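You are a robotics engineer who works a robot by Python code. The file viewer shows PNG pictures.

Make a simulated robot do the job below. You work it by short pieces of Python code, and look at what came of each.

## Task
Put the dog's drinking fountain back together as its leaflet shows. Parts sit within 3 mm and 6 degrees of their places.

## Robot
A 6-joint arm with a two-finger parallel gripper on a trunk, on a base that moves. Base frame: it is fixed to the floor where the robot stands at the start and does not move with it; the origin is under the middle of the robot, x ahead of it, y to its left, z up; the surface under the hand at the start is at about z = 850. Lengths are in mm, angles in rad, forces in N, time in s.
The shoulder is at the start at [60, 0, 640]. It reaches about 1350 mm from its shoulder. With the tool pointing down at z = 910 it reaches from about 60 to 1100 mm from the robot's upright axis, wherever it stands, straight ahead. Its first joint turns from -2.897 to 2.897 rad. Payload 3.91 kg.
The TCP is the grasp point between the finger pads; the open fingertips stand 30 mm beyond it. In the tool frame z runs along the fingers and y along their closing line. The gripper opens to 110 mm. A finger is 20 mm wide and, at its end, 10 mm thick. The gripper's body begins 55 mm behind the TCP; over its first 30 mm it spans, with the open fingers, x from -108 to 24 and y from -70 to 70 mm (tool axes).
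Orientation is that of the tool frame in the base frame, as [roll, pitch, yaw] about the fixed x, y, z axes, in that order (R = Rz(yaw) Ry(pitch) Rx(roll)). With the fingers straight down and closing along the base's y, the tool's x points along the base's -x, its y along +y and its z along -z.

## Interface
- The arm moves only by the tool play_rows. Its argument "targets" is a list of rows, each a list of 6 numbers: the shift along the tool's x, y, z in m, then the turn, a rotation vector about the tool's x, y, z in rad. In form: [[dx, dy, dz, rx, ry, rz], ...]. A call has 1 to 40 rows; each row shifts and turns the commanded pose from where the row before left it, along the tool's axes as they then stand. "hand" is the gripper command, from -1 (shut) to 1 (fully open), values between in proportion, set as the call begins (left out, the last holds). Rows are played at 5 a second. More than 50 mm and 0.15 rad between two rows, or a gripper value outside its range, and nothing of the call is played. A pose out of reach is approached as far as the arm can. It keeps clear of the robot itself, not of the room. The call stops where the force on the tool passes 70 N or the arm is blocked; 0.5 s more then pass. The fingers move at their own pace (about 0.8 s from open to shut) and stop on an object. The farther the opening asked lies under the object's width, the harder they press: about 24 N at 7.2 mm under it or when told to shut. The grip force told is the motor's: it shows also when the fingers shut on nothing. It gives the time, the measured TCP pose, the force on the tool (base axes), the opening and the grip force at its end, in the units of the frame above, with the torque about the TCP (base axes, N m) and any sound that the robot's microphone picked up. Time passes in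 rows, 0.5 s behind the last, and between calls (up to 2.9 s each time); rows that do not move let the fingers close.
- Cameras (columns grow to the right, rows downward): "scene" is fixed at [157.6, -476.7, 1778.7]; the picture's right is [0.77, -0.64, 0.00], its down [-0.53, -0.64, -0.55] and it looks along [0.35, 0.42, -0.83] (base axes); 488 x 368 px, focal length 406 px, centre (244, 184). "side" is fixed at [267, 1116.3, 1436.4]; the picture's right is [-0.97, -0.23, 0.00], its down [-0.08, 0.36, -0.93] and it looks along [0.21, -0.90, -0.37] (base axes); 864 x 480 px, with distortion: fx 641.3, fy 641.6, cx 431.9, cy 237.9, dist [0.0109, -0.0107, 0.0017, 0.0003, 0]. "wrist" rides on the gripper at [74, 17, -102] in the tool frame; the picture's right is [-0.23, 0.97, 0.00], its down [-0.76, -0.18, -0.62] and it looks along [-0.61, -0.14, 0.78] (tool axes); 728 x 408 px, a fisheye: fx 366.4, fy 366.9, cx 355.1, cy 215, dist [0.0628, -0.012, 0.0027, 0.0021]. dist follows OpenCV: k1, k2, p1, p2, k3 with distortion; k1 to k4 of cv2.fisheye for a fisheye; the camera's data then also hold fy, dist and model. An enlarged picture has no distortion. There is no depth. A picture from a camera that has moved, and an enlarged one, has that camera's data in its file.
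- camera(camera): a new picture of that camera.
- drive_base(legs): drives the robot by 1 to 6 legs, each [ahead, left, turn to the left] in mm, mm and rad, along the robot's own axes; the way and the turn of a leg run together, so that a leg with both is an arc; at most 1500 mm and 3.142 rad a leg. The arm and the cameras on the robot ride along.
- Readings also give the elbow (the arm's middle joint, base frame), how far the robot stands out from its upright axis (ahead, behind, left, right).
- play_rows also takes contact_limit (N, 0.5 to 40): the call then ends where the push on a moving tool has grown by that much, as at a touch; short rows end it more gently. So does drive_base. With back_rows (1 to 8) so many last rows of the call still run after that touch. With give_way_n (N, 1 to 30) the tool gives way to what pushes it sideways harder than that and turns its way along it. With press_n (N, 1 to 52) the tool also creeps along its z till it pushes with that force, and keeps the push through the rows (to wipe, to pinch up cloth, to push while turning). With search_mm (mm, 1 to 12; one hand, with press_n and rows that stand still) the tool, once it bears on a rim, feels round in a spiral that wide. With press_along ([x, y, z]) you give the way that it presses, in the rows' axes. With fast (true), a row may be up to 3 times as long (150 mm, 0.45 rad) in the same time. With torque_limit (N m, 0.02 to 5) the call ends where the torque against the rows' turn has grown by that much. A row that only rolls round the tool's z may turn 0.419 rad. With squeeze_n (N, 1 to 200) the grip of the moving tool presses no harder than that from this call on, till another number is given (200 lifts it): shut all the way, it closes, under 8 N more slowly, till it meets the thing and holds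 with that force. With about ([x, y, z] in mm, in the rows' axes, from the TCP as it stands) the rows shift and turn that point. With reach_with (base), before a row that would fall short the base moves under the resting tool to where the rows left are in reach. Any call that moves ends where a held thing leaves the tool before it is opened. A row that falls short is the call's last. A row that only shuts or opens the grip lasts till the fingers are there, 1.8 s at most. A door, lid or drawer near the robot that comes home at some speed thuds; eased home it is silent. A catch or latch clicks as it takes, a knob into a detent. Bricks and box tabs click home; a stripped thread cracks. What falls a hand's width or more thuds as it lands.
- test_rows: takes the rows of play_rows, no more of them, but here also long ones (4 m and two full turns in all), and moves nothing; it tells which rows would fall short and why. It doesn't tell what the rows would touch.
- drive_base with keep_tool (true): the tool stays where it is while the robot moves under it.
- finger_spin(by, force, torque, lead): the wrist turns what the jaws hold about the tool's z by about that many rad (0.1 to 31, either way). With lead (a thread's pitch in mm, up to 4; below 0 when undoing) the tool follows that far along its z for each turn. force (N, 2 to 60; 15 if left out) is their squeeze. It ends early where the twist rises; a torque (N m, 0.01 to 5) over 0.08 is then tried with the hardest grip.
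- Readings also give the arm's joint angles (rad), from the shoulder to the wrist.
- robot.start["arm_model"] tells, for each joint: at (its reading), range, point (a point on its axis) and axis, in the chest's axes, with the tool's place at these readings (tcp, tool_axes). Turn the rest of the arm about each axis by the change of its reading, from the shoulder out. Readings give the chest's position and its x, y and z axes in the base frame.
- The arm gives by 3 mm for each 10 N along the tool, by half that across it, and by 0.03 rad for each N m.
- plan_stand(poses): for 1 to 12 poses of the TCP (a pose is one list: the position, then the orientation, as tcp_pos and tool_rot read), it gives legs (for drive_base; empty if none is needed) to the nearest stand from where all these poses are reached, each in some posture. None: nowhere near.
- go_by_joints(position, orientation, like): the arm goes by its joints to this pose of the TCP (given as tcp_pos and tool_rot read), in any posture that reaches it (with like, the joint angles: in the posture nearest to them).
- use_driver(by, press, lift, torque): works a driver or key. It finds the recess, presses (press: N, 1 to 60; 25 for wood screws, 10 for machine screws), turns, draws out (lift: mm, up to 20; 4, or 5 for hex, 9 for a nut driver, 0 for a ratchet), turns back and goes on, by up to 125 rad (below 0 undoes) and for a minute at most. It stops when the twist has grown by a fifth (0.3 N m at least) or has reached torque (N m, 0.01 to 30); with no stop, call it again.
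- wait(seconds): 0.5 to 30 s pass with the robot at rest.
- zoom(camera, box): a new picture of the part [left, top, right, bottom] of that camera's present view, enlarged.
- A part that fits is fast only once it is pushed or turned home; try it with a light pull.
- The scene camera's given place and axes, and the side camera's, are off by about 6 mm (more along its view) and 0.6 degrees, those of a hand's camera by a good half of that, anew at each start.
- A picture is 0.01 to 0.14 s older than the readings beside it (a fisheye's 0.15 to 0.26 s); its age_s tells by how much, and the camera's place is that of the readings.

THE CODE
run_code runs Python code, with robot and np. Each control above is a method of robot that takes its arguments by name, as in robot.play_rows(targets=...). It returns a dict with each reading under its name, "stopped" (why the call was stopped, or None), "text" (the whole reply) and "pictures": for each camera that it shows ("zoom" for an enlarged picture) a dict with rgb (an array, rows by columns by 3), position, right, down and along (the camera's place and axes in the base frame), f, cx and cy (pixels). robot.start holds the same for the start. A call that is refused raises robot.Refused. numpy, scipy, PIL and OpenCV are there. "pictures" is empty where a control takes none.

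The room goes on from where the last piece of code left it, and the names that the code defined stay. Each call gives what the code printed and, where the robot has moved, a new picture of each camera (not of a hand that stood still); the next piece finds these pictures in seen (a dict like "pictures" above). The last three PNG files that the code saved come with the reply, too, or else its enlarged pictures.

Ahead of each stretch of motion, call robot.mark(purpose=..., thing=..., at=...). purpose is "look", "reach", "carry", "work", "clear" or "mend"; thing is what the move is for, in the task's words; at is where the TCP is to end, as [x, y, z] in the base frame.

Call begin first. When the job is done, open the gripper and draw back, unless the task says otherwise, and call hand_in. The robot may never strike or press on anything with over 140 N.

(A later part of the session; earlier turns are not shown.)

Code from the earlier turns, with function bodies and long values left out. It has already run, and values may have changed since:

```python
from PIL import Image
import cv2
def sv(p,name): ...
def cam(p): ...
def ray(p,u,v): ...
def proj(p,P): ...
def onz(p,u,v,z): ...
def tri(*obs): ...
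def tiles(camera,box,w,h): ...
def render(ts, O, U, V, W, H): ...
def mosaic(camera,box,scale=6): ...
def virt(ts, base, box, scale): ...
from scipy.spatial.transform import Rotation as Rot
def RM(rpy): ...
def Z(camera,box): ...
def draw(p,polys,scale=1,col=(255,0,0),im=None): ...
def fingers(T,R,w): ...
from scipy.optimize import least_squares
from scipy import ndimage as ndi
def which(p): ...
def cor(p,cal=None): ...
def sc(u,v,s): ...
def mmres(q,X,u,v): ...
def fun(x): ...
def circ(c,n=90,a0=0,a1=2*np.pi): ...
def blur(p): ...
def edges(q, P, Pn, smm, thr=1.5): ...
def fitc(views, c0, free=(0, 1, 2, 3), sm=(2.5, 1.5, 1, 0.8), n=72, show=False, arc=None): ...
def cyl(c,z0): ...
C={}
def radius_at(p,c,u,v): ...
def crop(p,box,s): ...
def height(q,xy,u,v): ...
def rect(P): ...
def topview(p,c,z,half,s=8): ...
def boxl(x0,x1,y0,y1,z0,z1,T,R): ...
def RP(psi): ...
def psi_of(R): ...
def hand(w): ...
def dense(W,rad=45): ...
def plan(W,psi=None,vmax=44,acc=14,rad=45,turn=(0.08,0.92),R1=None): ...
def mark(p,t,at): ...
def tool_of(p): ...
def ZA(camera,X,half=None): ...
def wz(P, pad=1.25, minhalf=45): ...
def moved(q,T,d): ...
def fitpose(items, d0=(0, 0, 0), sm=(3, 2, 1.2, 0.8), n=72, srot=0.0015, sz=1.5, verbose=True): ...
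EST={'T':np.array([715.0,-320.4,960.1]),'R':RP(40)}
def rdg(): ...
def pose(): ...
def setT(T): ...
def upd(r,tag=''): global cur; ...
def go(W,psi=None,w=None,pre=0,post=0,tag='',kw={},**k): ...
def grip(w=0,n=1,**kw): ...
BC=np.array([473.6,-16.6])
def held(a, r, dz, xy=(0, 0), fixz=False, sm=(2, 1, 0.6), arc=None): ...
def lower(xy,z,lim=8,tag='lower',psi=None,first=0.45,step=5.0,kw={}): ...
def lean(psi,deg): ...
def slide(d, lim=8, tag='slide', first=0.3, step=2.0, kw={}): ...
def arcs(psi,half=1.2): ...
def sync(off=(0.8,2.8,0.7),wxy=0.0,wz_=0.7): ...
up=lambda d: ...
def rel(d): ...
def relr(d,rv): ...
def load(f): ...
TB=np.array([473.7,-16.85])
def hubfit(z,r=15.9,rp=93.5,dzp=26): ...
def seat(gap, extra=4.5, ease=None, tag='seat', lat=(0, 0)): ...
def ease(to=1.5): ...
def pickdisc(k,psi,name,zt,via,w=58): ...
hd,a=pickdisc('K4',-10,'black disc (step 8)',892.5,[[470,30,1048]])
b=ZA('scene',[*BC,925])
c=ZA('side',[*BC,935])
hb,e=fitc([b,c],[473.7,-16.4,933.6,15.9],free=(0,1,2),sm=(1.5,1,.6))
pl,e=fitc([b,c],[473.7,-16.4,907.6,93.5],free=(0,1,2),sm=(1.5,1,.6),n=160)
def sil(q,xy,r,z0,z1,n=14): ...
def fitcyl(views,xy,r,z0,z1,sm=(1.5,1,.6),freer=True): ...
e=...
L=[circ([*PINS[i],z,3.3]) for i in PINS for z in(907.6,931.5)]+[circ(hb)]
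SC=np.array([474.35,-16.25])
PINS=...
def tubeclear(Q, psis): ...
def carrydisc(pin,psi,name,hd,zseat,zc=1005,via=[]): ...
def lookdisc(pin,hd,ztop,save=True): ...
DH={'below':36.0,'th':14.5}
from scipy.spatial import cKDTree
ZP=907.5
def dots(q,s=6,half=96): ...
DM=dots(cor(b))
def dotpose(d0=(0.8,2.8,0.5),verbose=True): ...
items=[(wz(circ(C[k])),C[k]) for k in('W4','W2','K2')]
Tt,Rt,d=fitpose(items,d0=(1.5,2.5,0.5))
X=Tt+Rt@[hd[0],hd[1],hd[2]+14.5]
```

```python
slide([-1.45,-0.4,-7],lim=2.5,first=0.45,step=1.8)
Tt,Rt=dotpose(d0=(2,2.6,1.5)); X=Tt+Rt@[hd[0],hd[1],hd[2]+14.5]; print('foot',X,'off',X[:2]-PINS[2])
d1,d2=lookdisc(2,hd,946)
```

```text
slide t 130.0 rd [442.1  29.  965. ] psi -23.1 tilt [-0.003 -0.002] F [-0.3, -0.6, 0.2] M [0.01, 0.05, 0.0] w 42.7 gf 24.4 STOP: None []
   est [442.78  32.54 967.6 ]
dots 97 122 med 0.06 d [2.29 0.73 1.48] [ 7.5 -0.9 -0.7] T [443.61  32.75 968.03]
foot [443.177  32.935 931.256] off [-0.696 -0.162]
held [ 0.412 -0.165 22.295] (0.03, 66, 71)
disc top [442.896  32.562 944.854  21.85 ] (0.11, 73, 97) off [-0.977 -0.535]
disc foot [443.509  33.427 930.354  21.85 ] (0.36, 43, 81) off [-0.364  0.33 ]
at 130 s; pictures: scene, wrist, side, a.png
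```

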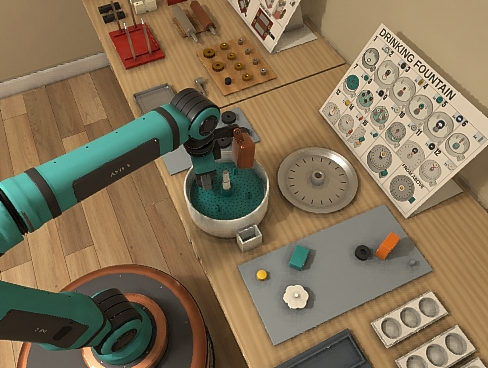

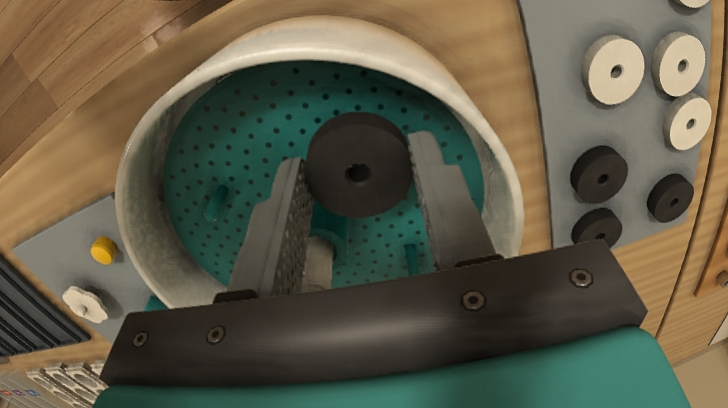

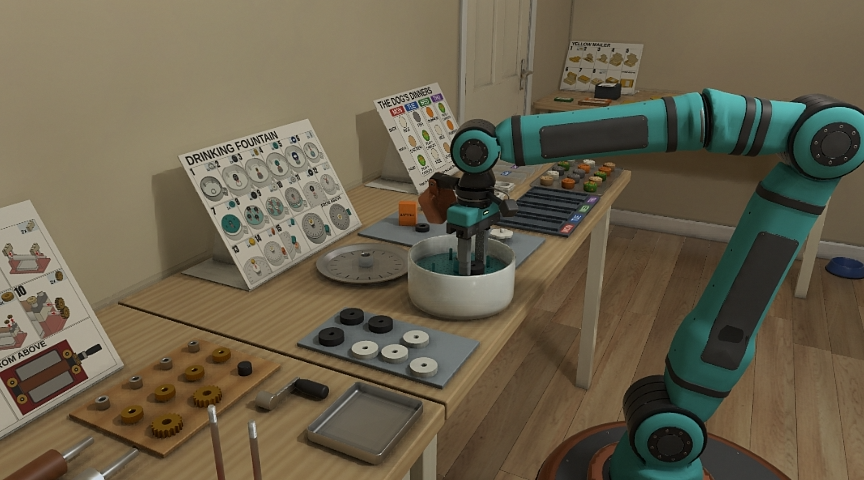

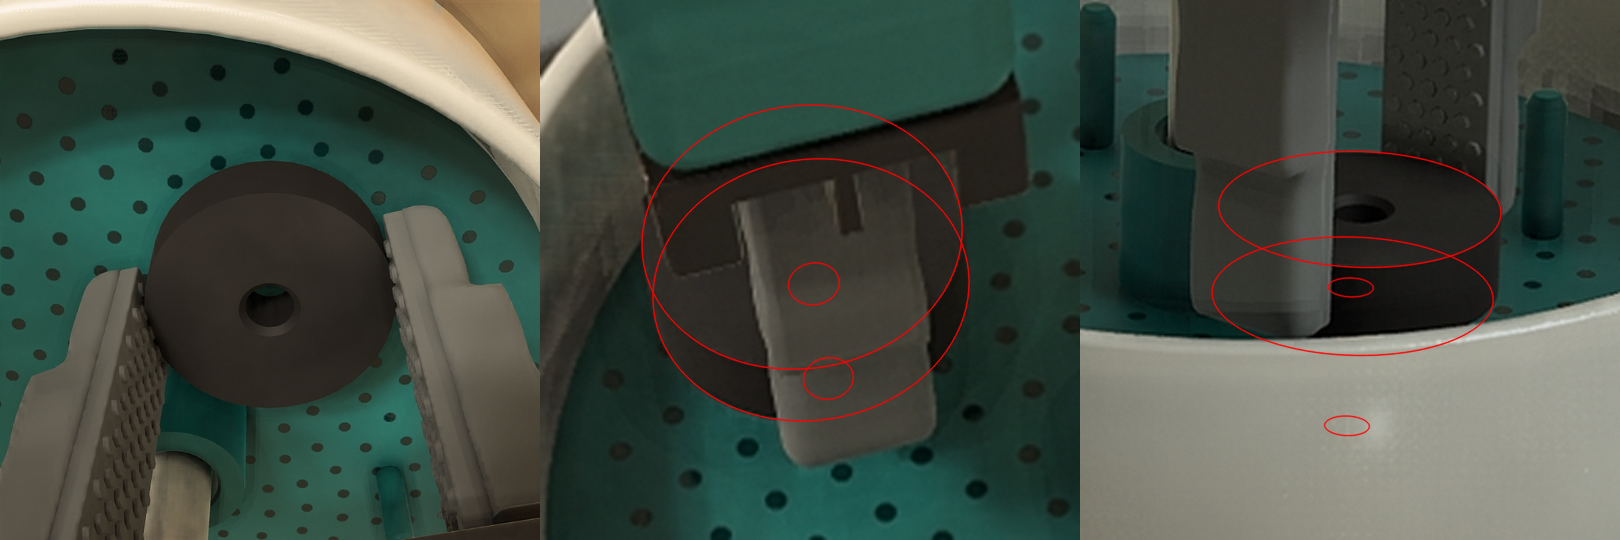

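```python
setT([443.55,32.7,966.7])
r=slide([0.6,0.2,-20],lim=3,first=0.15,step=4)
if r['stopped'] is None:
    seat(3.0,3.5)
Tt,Rt=dotpose(d0=(2,2,1.5)); X=Tt+Rt@[hd[0],hd[1],hd[2]+14.5]; print('foot',X,'off',X[:2]-PINS[2])
a=wz(circ([*PINS[2],920,34])); sv(a,'a.png')
```

```text
slide t 131.5 rd [443.2  29.5 946.2] psi -23.1 tilt [-0.003 -0.002] F [-0.8, 1.0, -0.6] M [-0.01, -0.03, -0.01] w 42.7 gf 24.2 STOP: None []
   est [444.15  32.9  946.7 ]
seat t 132.8 rd [443.3  30.6 940.5] psi -23.1 tilt [-0.004 -0.003] F [-0.7, 0.5, 5.7] M [-0.06, 0.04, -0.06] w 42.7 gf 24.5 STOP: None ['mean force: [-1.41, 1.28, 4.76]']
dots 60 91 med 0.04 d [2.07 0.84 0.7 ] [ 7.6 -0.9 -2.7] T [443.97  32.98 942.88]
foot [443.505  33.112 906.102] off [-0.368  0.015]
at 133 s; pictures: scene, wrist, side, a.png
```

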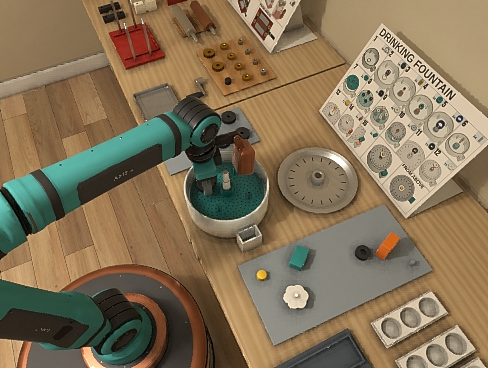

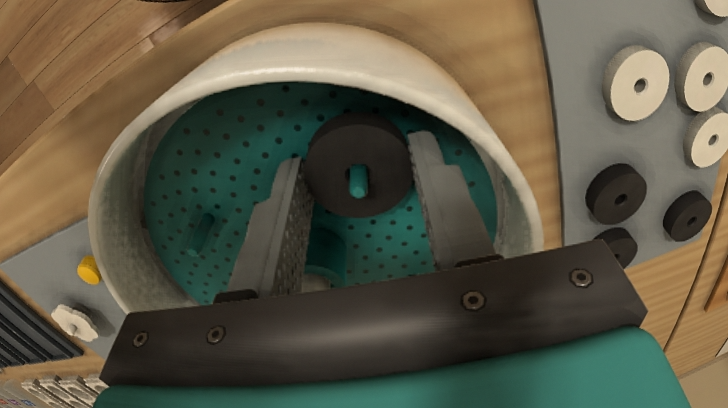

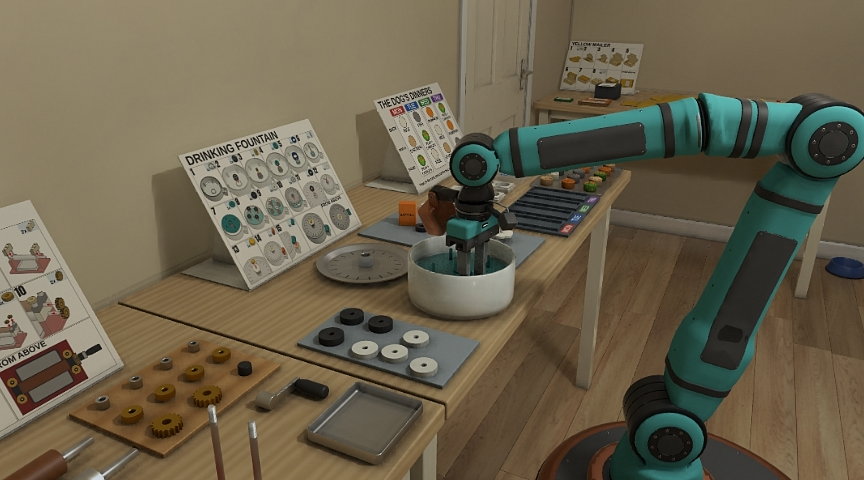

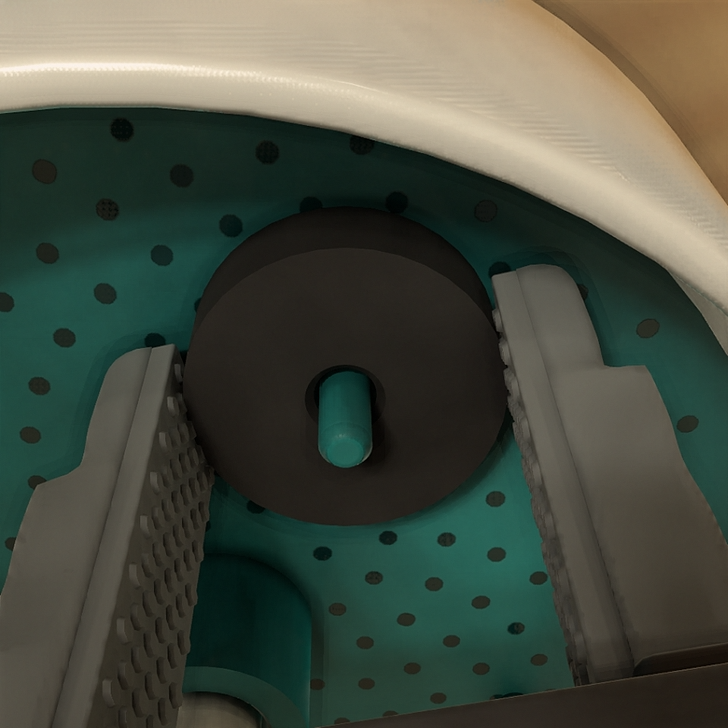

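```python
seat(0,3.5)
```

```text
seat t 133.7 rd [443.3  30.4 940.4] psi -23.1 tilt [-0.003 -0.002] F [-0.6, 2.7, 13.3] M [0.04, 0.06, -0.02] w 42.7 gf 23.7 STOP: None ['mean force: [-0.9, 2.35, 12.69]']
at 134 s; pictures: scene, wrist, side
```

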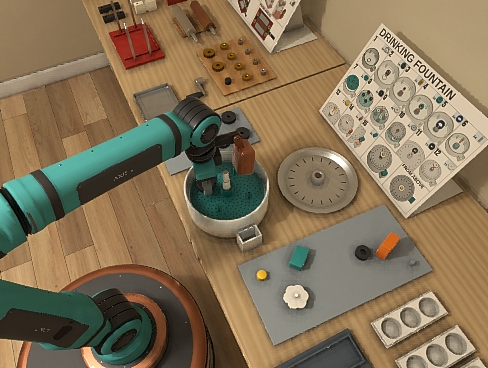

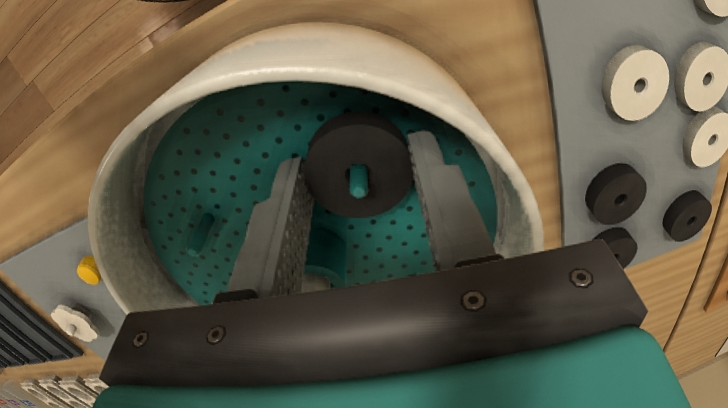

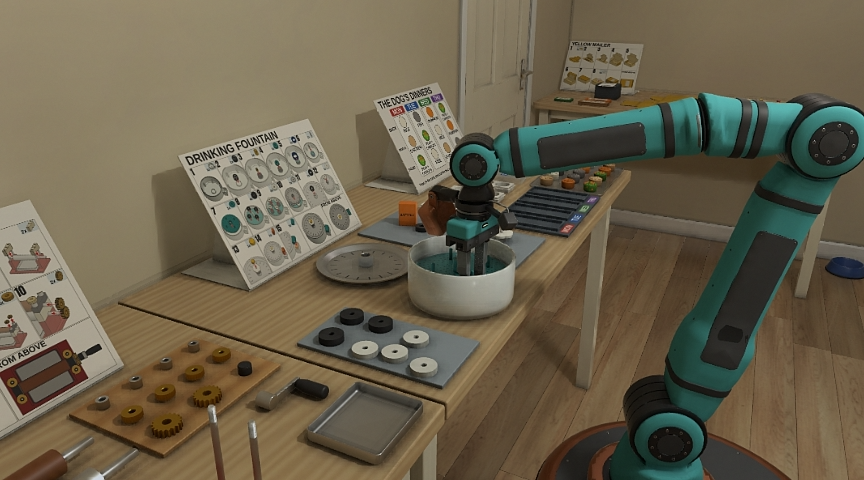

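```python
ease(); EST['T'][2]=943.0
def clearup(name,nxt,z=1000,w=52):
    T,R=pose(); v=np.array(nxt[:2])-T[:2]; v=v/np.linalg.norm(v)
    W=[[*T[:2],z-22],[*(T[:2]+v*5),z]]
    mark('clear',name,W[-1]); go(W,w=w,pre=2); sync()
def pickdisc(k,psi,name,zt,via,w=57):
    c=C[k]; T,R=pose(); W=via+[[*c[:2],990],[*c[:2],zt]]
    P=dense([T]+W,65)[::8]; cl=tubeclear(P,np.linspace(psi_of(R),psi,len(P))); print('tube clearance',cl); assert cl>6
    mark('reach',name,[*c[:2],zt])
    go(W,psi=psi,w=w,rad=65)
    grip(0)
    a=wz(circ([*(rdg()[0][:2]),c[2],26]))
    hd,e=held(a,21.85,zt-c[2]+.7,sm=(3,1.5,.6)); print('held',hd,e)
    return hd
def carrydisc(pin,psi,name,hd,zseat,zc=1005,via=[]):
    T,R=pose(); aim=PINS[pin]-(RP(psi)@[hd[0],0,0])[:2]
    DH['below']=hd[2]-0.7+DH['th']
    hov=937.6+DH['below']
    W=[[*T[:2],zc]]+via+[[*aim,zc],[*aim,hov]]
    P=dense([T]+W,60)[::8]
    cl=tubeclear(P,np.linspace(psi_of(R),psi,len(P))); print('tube clearance',cl); assert cl>6
    mark('carry',name,[*aim,zseat+DH['below']])
    go(W,psi=psi,rad=60,post=2)
    Tt,Rt=dotpose(d0=(1.5,2.2,1.0)); X=Tt+Rt@[hd[0],hd[1],hd[2]+DH['th']]; print('foot',X,'off',X[:2]-PINS[pin])
    lookdisc(pin,hd,937.6+DH['th'])
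    return X
clearup('black disc (step 8)',C['K2'])
hd=pickdisc('K2',-3.5,'black disc (step 8)',892.5,[[470,62,1008]])
X=carrydisc(1,-3.5,'black disc (step 8)',hd,907.6)
```

```text
ease t 134.4 rd [443.5  30.1 940.4] psi -23.1 tilt [-0.003 -0.002] F [-0.6, 0.8, 4.1] M [0.08, 0.03, -0.01] w 42.7 gf 24.5 STOP: None []
 t 136.3 rd [447.   33.3 999.2] psi -23.7 tilt [-0.001 -0.002] F [-0.2, -0.8, 0.1] M [-0.01, -0.03, 0.0] w 52.3 gf 0.0 STOP: None []
   est [ 448.05   36.03 1000.  ] est-rd [1.05 2.73 0.8 ]
   sync diff [-1.07  0.7  -0.03]
tube clearance 19.9
 t 138.9 rd [586.6 145.  890.9] psi -3.4 tilt [-0.004 -0.002] F [0.6, 0.7, 0.7] M [-0.02, 0.01, -0.03] w 56.9 gf 0.1 STOP: None []
   est [588.18 148.6  892.5 ] est-rd [1.58 3.6  1.6 ]
grip t 139.9 rd [586.8 145.2 890.9] psi -3.4 tilt [-0.005 -0.002] F [0.1, 0.1, 0.1] M [-0.01, 0.0, -0.01] w 41.8 gf 23.9 STOP: None ['mean force: [-0.29, -0.12, 0.43]']
held [ 0.791  0.293 19.711] (0.18, 52, 60)
tube clearance 21.4
 t 142.3 rd [522.6  10.7 968.5] psi -3.4 tilt [-0.005 -0.001] F [0.0, 0.2, -0.1] M [-0.01, 0.01, 0.03] w 41.8 gf 23.7 STOP: None ['mean force: [-0.02, 0.23, -0.4]']
   est [524.49  14.18 971.11] est-rd [1.89 3.48 2.61]
dots 105 133 med 0.11 d [2.04 2.87 1.93] [ 3.6  2.2 -2.6] T [524.3   13.73 971.05]
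foot [523.255  14.148 936.846] off [-0.442 -0.079]
held [ 0.641 -0.173 20.518] (0.02, 63, 66)
disc top [522.921  13.58  949.826  21.85 ] (0.1, 80, 101) off [-0.777 -0.647]
disc foot [523.505  14.587 935.326  21.85 ] (0.28, 42, 67) off [-0.192  0.359]
at 142 s; pictures: scene, wrist, side, a.png
```

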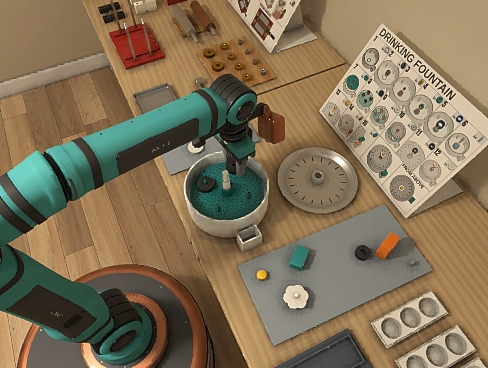

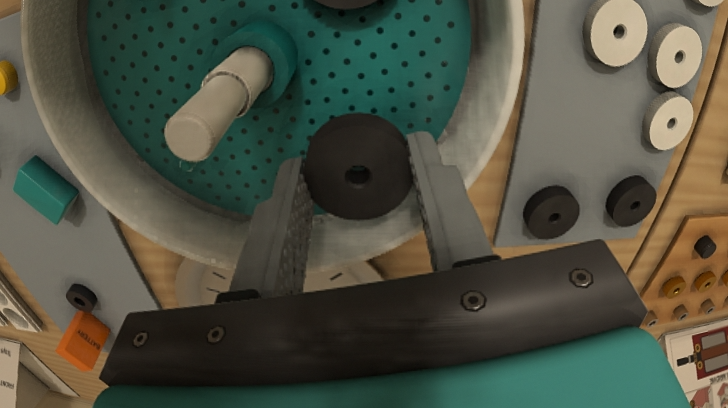

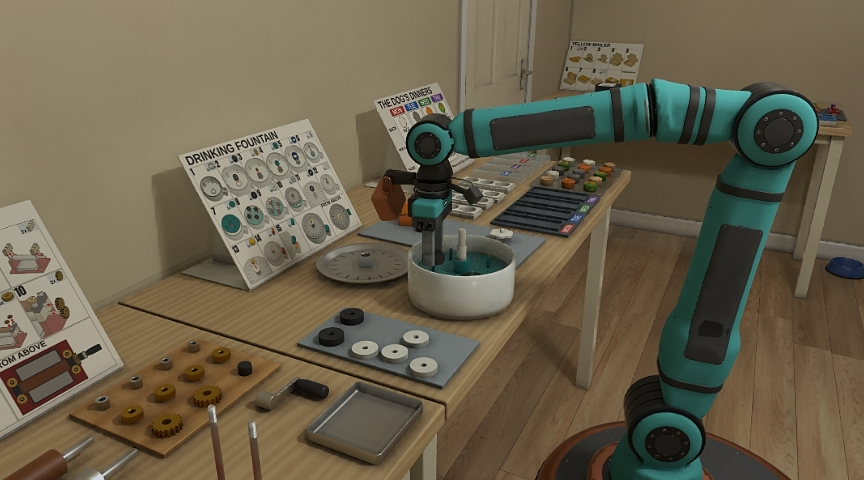

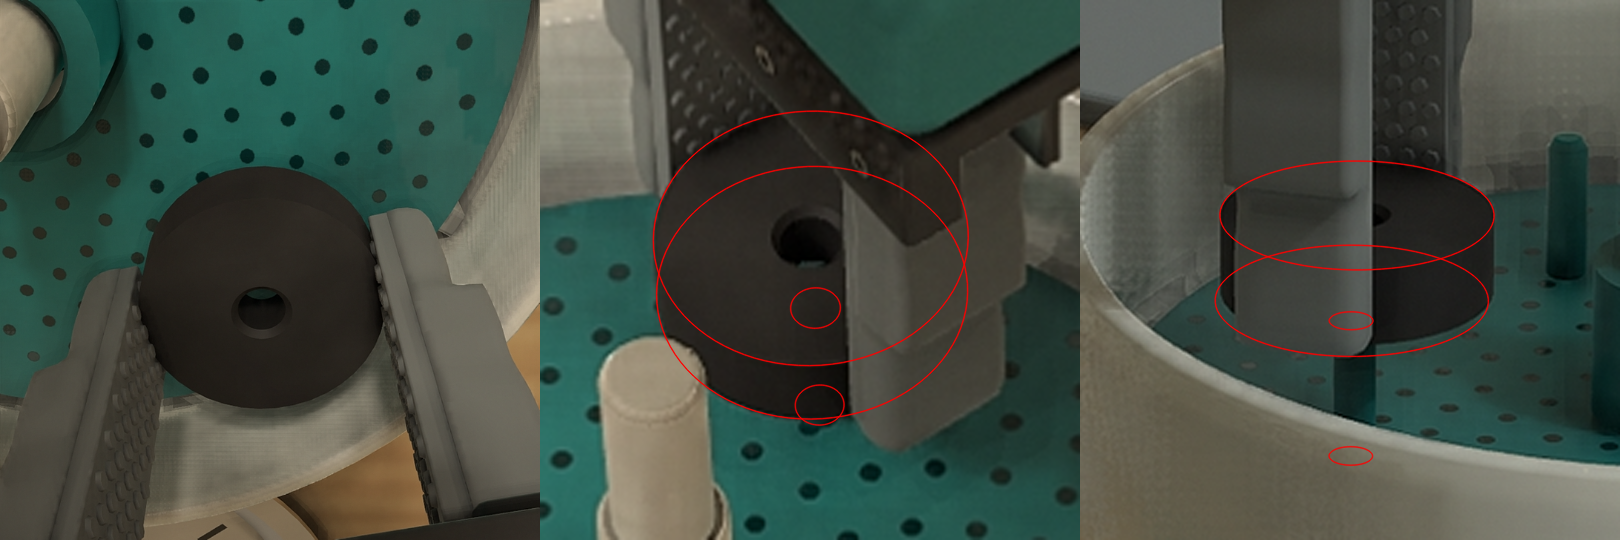

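```python
def lowerdisc(corr,depth):
    r=slide([corr[0],corr[1],-depth],lim=3,first=0.12,step=3.6)
    Tt,Rt=dotpose(d0=(1.5,2.0,1.0)); return r,Tt
def carrydisc(pin,psi,name,hd,zseat,zc=1005,via=[]):
    T,R=pose(); aim=PINS[pin]-(RP(psi)@[hd[0],0,0])[:2]
    DH['below']=hd[2]-0.7+DH['th']
    hov=938.0+DH['below']
    W=[[*T[:2],zc]]+via+[[*aim,zc],[*aim,hov]]
    P=dense([T]+W,60)[::8]
    cl=tubeclear(P,np.linspace(psi_of(R),psi,len(P))); print('tube clearance',cl); assert cl>6
    mark('carry',name,[*aim,zseat+DH['below']])
    go(W,psi=psi,rad=60,post=2)
    a=wz(circ([*(PINS[pin]-[1,2.5]),945,30])); h2,e=held(a,21.85,hd[2],xy=(hd[0],-.15),sm=(2,1,.6)); print('held',h2,e)
    if e[0]<0.1: hd[:]=h2
    Tt,Rt=dotpose(d0=(1.5,2.2,1.0)); X=Tt+Rt@[hd[0],hd[1],hd[2]+DH['th']]; print('foot',X,'off',X[:2]-PINS[pin])
    lookdisc(pin,hd,938+DH['th'])
    return X
DH['th']=13.0
r,Tt=lowerdisc((0.3,0.3),32.5)
assert abs(Tt[2]-20.5-920.5)<2
EST['T'][2]=Tt[2]-0.3
clearup('black disc (step 8)',C['K1'])
hd=pickdisc('K1',-10,'black disc (step 8)',893.5,[[545,38,1008]])
X=carrydisc(4,-23.5,'black disc (step 8)',hd,907.6,via=[[545,-30,1008]])
```

```text
slide t 145.0 rd [523.1  11.  939.7] psi -3.4 tilt [-0.006 -0.002] F [0.9, -0.1, 2.0] M [-0.01, 0.01, -0.01] w 41.5 gf 24.4 STOP: stopped in row 10: the force on the tool changed by as much as was asked; the commanded pose now lies on the row's line, as far along as the tool got ["stopped in row 10: the force on the tool changed by as much as was asked; the commanded pose now lies on the row's line, as far along as the tool got"]
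   est [524.79  14.48 942.31]
dots 93 116 med 0.1 d [2.78 0.6  1.03] [ 3.2  1.5 -7.5] T [524.73  13.9  940.68]
 t 147.7 rd [527.   15.5 999.5] psi -3.4 tilt [ 0.001 -0.001] F [-0.2, 1.1, 0.6] M [0.0, 0.02, 0.0] w 51.4 gf 0.1 STOP: None []
   est [ 528.38   17.96 1000.  ] est-rd [1.38 2.46 0.5 ]
   sync diff [-1.02  0.22  0.43]
tube clearance 26.4
 t 150.1 rd [648.2 131.3 892.1] psi -10.0 tilt [-0.002  0.001] F [0.2, 1.0, 0.4] M [-0.01, -0.01, -0.03] w 56.6 gf 0.0 STOP: None []
   est [647.89 133.68 893.5 ] est-rd [-0.31  2.38  1.4 ]
grip t 151.0 rd [648.1 131.2 892.3] psi -10.0 tilt [-0.002 -0.   ] F [-1.2, 0.2, -0.1] M [0.04, -0.02, 0.01] w 43.0 gf 23.9 STOP: None ['mean force: [0.21, -0.2, -0.11]']
held [ 1.47   0.007 22.429] (0.06, 53, 59)
tube clearance 21.3
 t 153.9 rd [504.  -68.9 973.5] psi -23.6 tilt [-0.003  0.001] F [0.4, -0.7, -1.0] M [0.0, 0.02, 0.02] w 43.0 gf 23.8 STOP: None ['mean force: [0.38, 0.49, -0.44]']
   est [506.18 -66.18 972.73] est-rd [ 2.18  2.72 -0.77]
held [ 1.264 -0.177 23.009] (0.03, 68, 70)
dots 92 112 med 0.07 d [0.71 1.16 2.28] [ 3.2 -1.8 -6. ] T [506.53 -66.29 976.23]
foot [505.185 -65.881 940.23 ] off [ 0.357 -0.284]
held [ 1.319 -0.115 22.829] (0.04, 62, 68)
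disc top [505.137 -65.396 951.87   21.85 ] (0.1, 59, 79) off [0.31  0.201]
disc foot [505.232 -65.514 938.87   21.85 ] (0.11, 53, 73) off [0.404 0.083]
at 154 s; pictures: scene, wrist, side, a.png
```

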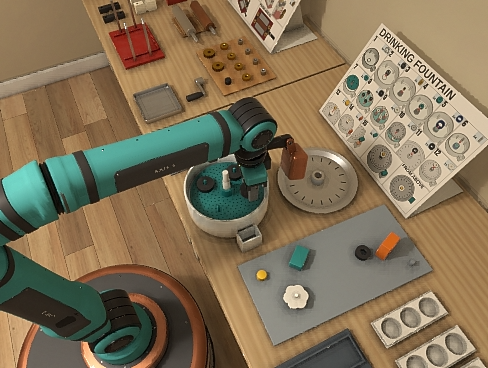

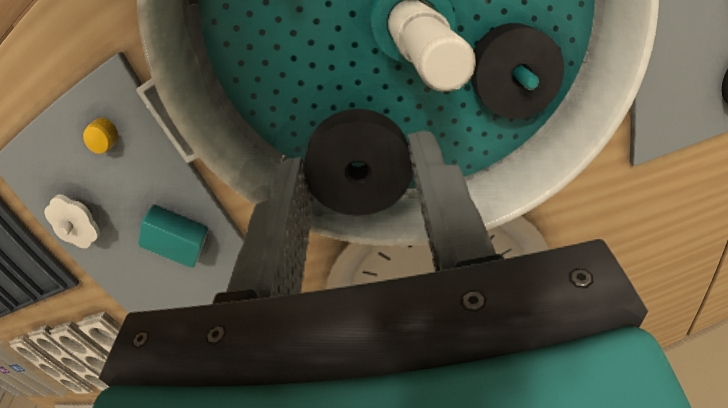

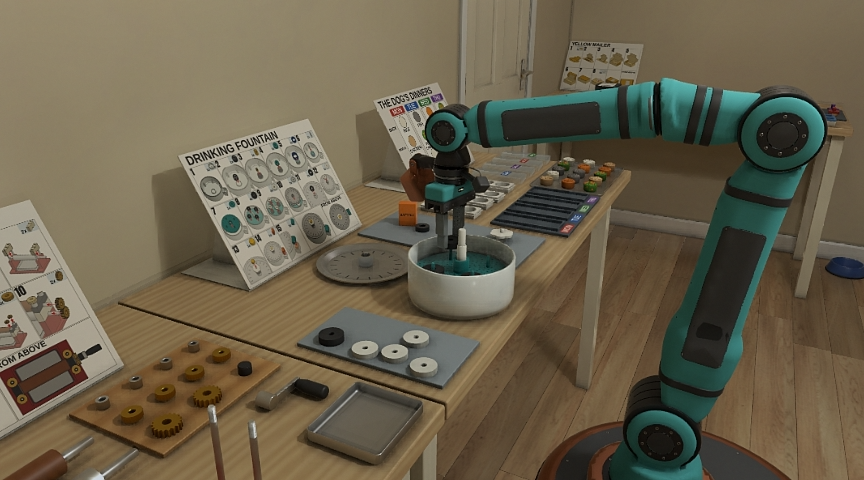

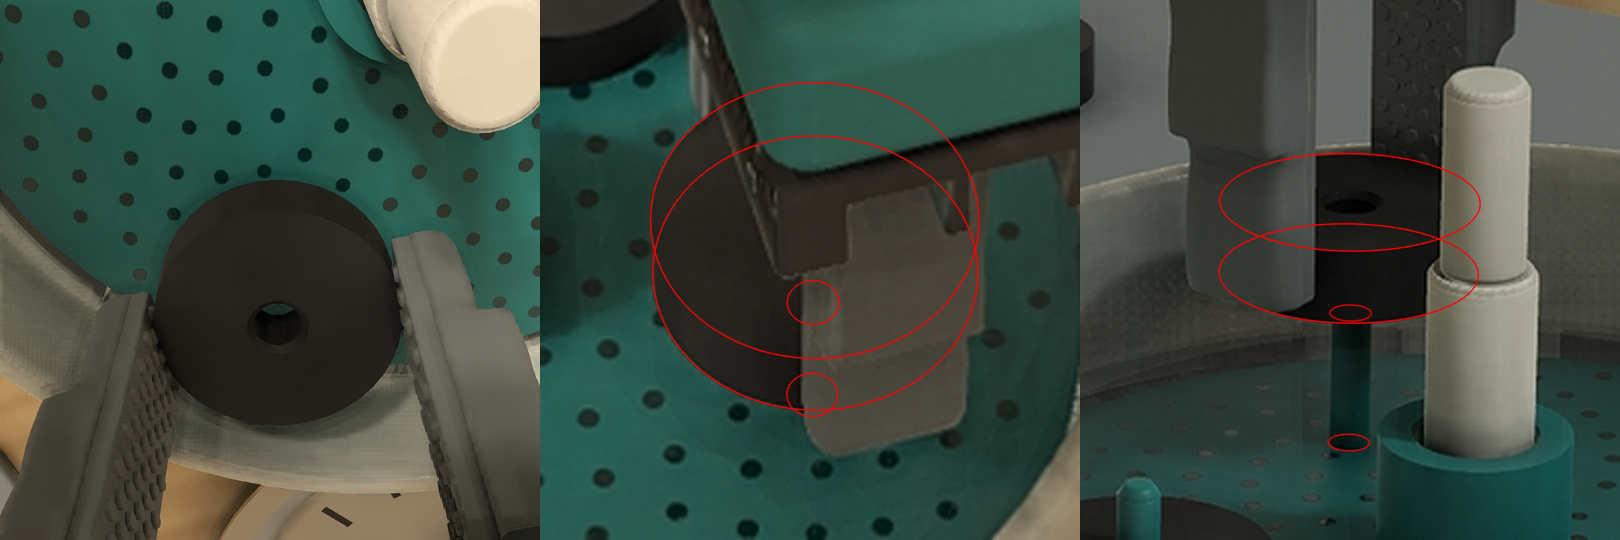

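```python
r,Tt=lowerdisc((-0.2,0.0),34.5)
assert abs(Tt[2]-hd[2]-920.3)<2
EST['T'][2]=Tt[2]-0.3
clearup('black disc (step 8)',[600,0])
hd=pickdisc('K3',-10,'black disc (step 8)',893.5,[[548,-25,1010]])
X=carrydisc(3,-3.5,'black disc (step 8)',hd,907.6,zc=1030,via=[[480,10,1062]])
```

```text
slide t 156.6 rd [506.  -69.9 941.9] psi -23.4 tilt [-0.003  0.002] F [-0.1, 0.5, 0.3] M [0.05, 0.01, -0.02] w 43.0 gf 23.8 STOP: stopped in row 10: the force on the tool changed by as much as was asked; the commanded pose now lies on the row's line, as far along as the tool got ["stopped in row 10: the force on the tool changed by as much as was asked; the commanded pose now lies on the row's line, as far along as the tool got"]
   est [505.98 -66.18 941.13]
dots 69 88 med 0.06 d [1.99 2.91 0.89] [ 2.6 -0.8 -5.6] T [505.83 -66.18 943.39]
 t 158.6 rd [509.4 -66.5 999.1] psi -23.4 tilt [-0.004  0.003] F [-0.1, 0.3, -0.6] M [0.01, -0.01, 0.01] w 51.8 gf 0.0 STOP: None []
   est [ 510.06  -63.31 1000.  ] est-rd [0.66 3.19 0.9 ]
   sync diff [0.02 0.3  0.01]
tube clearance 22.5
 t 161.8 rd [657.3 208.3 891.6] psi -10.2 tilt [ 0.001 -0.001] F [0.6, -0.4, -0.3] M [0.01, -0.03, -0.02] w 57.0 gf 0.0 STOP: None []
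   est [657.84 209.79 893.5 ] est-rd [0.54 1.49 1.9 ]
grip t 162.7 rd [657.1 208.7 891.9] psi -10.2 tilt [ 0.001 -0.002] F [0.6, -0.3, 0.8] M [0.04, -0.01, -0.01] w 42.1 gf 23.8 STOP: None ['mean force: [-0.12, 0.12, 0.06]']
held [ 0.725 -0.057 22.652] (0.05, 55, 60)
tube clearance 4.3
Traceback (most recent call last):
  File "code69", line 6, in <module>
    X=carrydisc(3,-3.5,'black disc (step 8)',hd,907.6,zc=1030,via=[[480,10,1062]])
  File "code68", line 10, in carrydisc
    cl=tubeclear(P,np.linspace(psi_of(R),psi,len(P))); print('tube clearance',cl); assert cl>6
                                                                                          ^^^^
AssertionError
at 163 s; pictures: scene, wrist, side, 397_zoom.png, 398_zoom.png, 404_zoom.png
```

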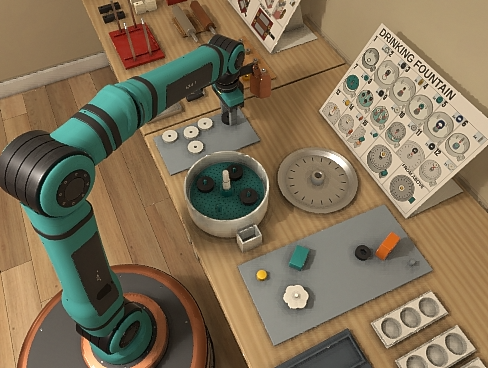

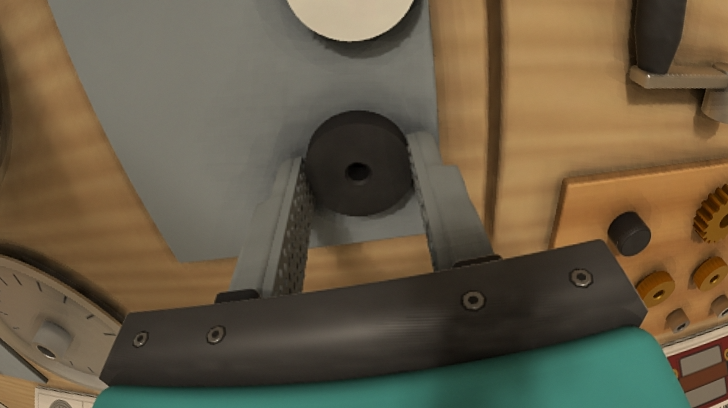

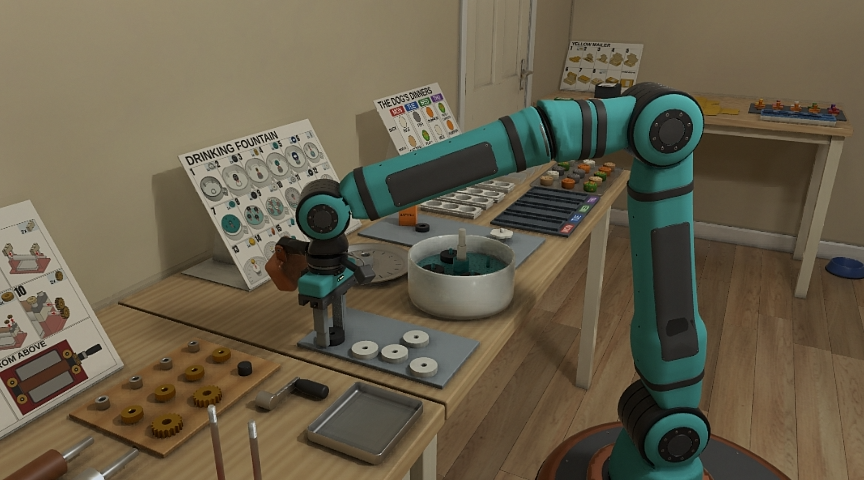

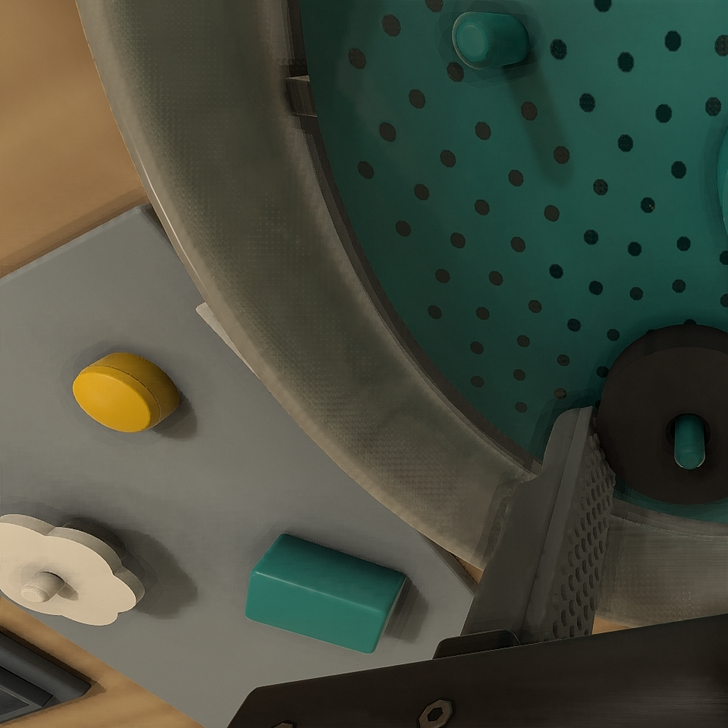

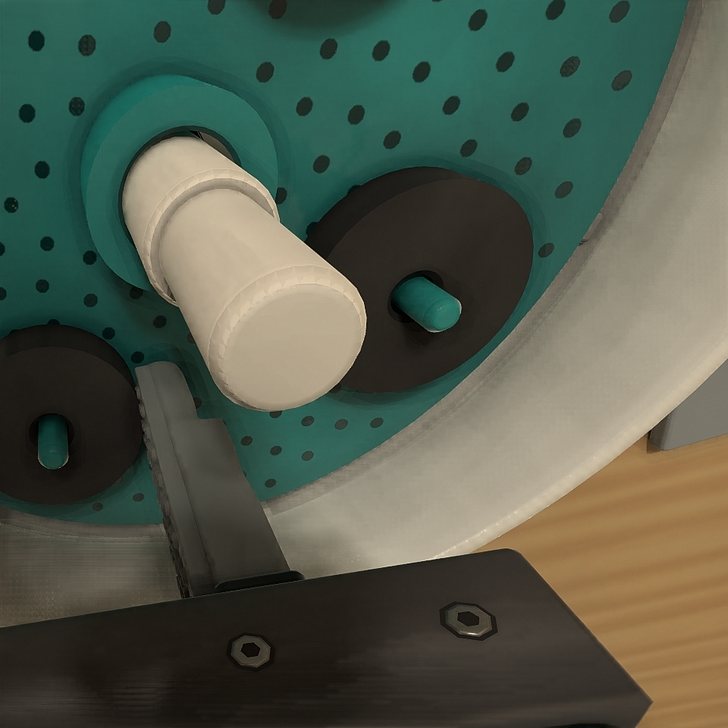

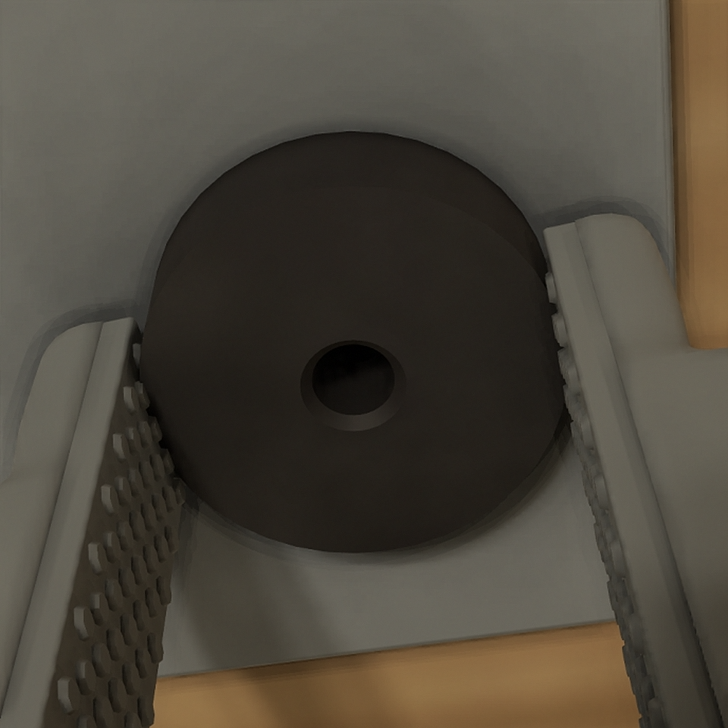

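```python
X=carrydisc(3,-3.5,'black disc (step 8)',hd,907.6,zc=1008,via=[[420,40,1012]])
```

```text
tube clearance 17.2
 t 166.2 rd [426.  -49.4 973. ] psi -3.4 tilt [ 0.001 -0.002] F [0.4, 0.3, -0.5] M [0.01, 0.01, 0.01] w 42.1 gf 24.2 STOP: None ['mean force: [0.13, -0.06, -0.47]']
   est [425.73 -46.77 972.95] est-rd [-0.27  2.63 -0.05]
held [ 0.651 -0.122 22.786] (0.04, 51, 59)
dots 79 96 med 0.05 d [2.36 1.93 1.77] [ 3.5 -0.7 -7.4] T [425.94 -46.36 976.33]
foot [425.309 -46.426 940.545] off [0.307 0.301]
held [ 0.616 -0.168 22.922] (0.03, 55, 61)
disc top [425.042 -46.427 951.951  21.85 ] (0.08, 78, 97) off [0.039 0.301]
disc foot [425.068 -46.544 938.951  21.85 ] (0.1, 66, 85) off [0.065 0.183]
at 166 s; pictures: scene, wrist, side, a.png
```

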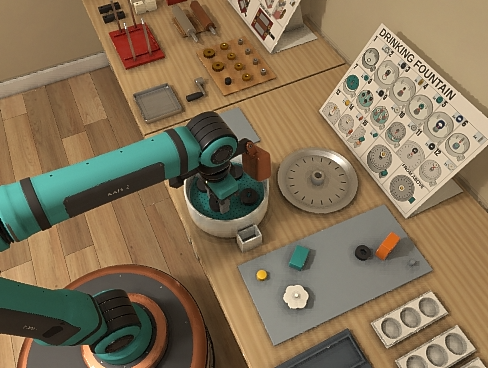

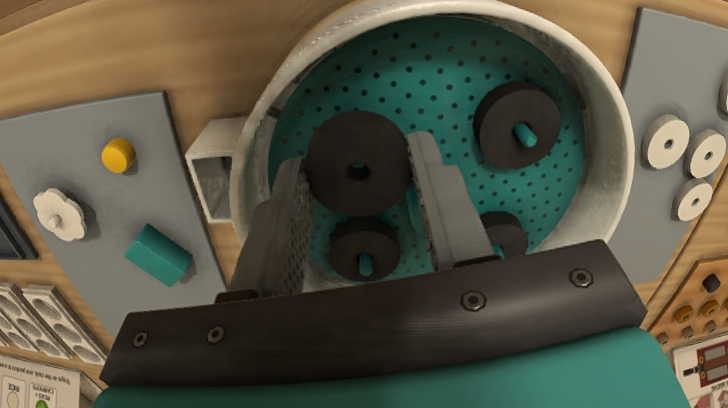

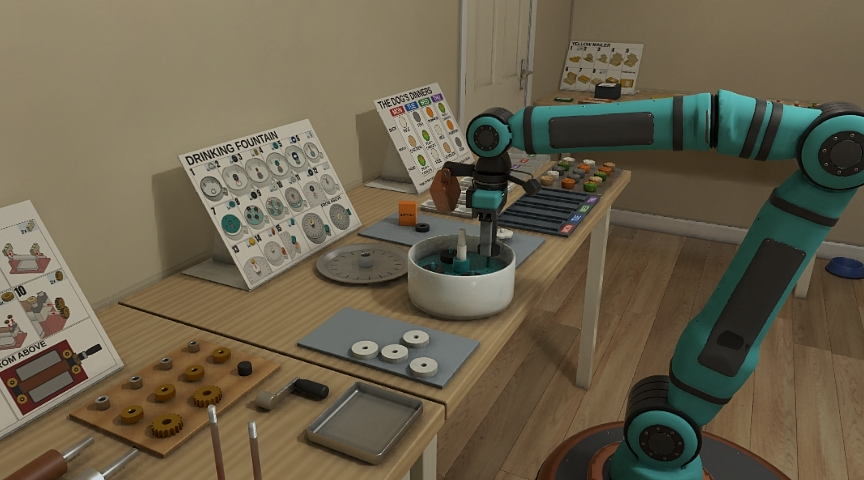

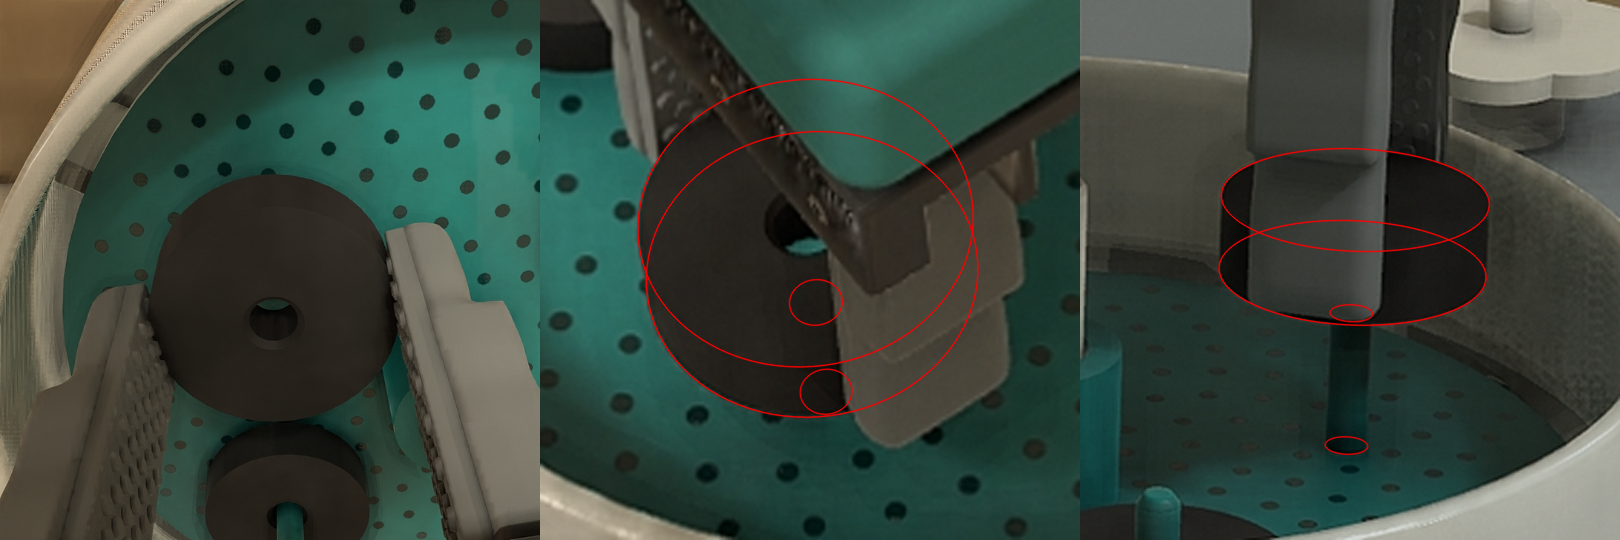

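```python
r,Tt=lowerdisc((-0.2,-0.4),34.5)
assert abs(Tt[2]-hd[2]-920.3)<2
EST['T'][2]=Tt[2]-0.3
clearup('black disc (step 8)',[418,40])
DH['th']=10.0
hd=pickdisc('W3',-3.5,'white disc (step 9)',891.0,[[418,40,1008]])
X=carrydisc(3,-3.5,'white disc (step 9)',hd,920.6,zc=1005,via=[[418,40,1008]])
```

```text
slide t 169.0 rd [423.7 -49.8 942.2] psi -3.6 tilt [ 0.001 -0.003] F [0.4, 0.9, 1.0] M [0.02, -0.02, -0.02] w 42.1 gf 23.9 STOP: stopped in row 10: the force on the tool changed by as much as was asked; the commanded pose now lies on the row's line, as far along as the tool got ["stopped in row 10: the force on the tool changed by as much as was asked; the commanded pose now lies on the row's line, as far along as the tool got"]
   est [425.53 -47.17 942.15]
dots 68 80 med 0.05 d [3.13 3.16 0.16] [ 1.9 -0.9 -5.5] T [425.61 -47.2  943.  ]
 t 171.1 rd [422.7 -45.2 999.6] psi -3.6 tilt [-0.001 -0.003] F [0.0, -0.1, 0.1] M [-0.04, 0.0, -0.02] w 52.2 gf 0.1 STOP: None []
   est [ 425.1   -42.19 1000.  ] est-rd [2.4  3.01 0.4 ]
   sync diff [-1.53  0.28  0.8 ]
tube clearance 17.7
 t 174.1 rd [479.1 259.4 888.7] psi -3.6 tilt [-0.001 -0.004] F [0.0, 0.1, 0.3] M [0.01, 0.02, -0.01] w 57.0 gf 0.1 STOP: None []
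   est [481.13 262.1  891.  ] est-rd [2.03 2.7  2.3 ]
grip t 175.0 rd [479.6 259.1 888.5] psi -3.6 tilt [-0.001 -0.003] F [-0.4, 0.3, 0.5] M [0.05, 0.01, 0.01] w 42.7 gf 23.3 STOP: None ['mean force: [-0.12, 0.16, 0.07]']
held [-0.444 -0.164 22.993] (0.03, 65, 71)
tube clearance 18.5
 t 178.1 rd [423.1 -49.1 969.2] psi -3.6 tilt [-0.001 -0.001] F [-1.5, 0.5, 0.8] M [0.0, 0.01, 0.02] w 42.7 gf 24.0 STOP: None ['mean force: [0.4, -0.04, -0.17]']
   est [424.56 -46.7  970.29] est-rd [1.46 2.4  1.09]
held [-0.47  -0.102 22.837] (0.03, 68, 71)
dots 69 82 med 0.05 d [1.6  3.48 3.38] [ 4.  -0.5 -7.6] T [425.92 -45.27 972.44]
foot [426.314 -45.36  939.603] off [1.311 1.367]
held [-0.489 -0.134 22.964] (0.03, 68, 72)
disc top [426.064 -45.759 947.043  21.85 ] (0.06, 86, 99) off [1.061 0.969]
disc foot [426.085 -45.869 937.043  21.85 ] (0.09, 63, 88) off [1.082 0.858]
at 178 s; pictures: scene, wrist, side, a.png
```

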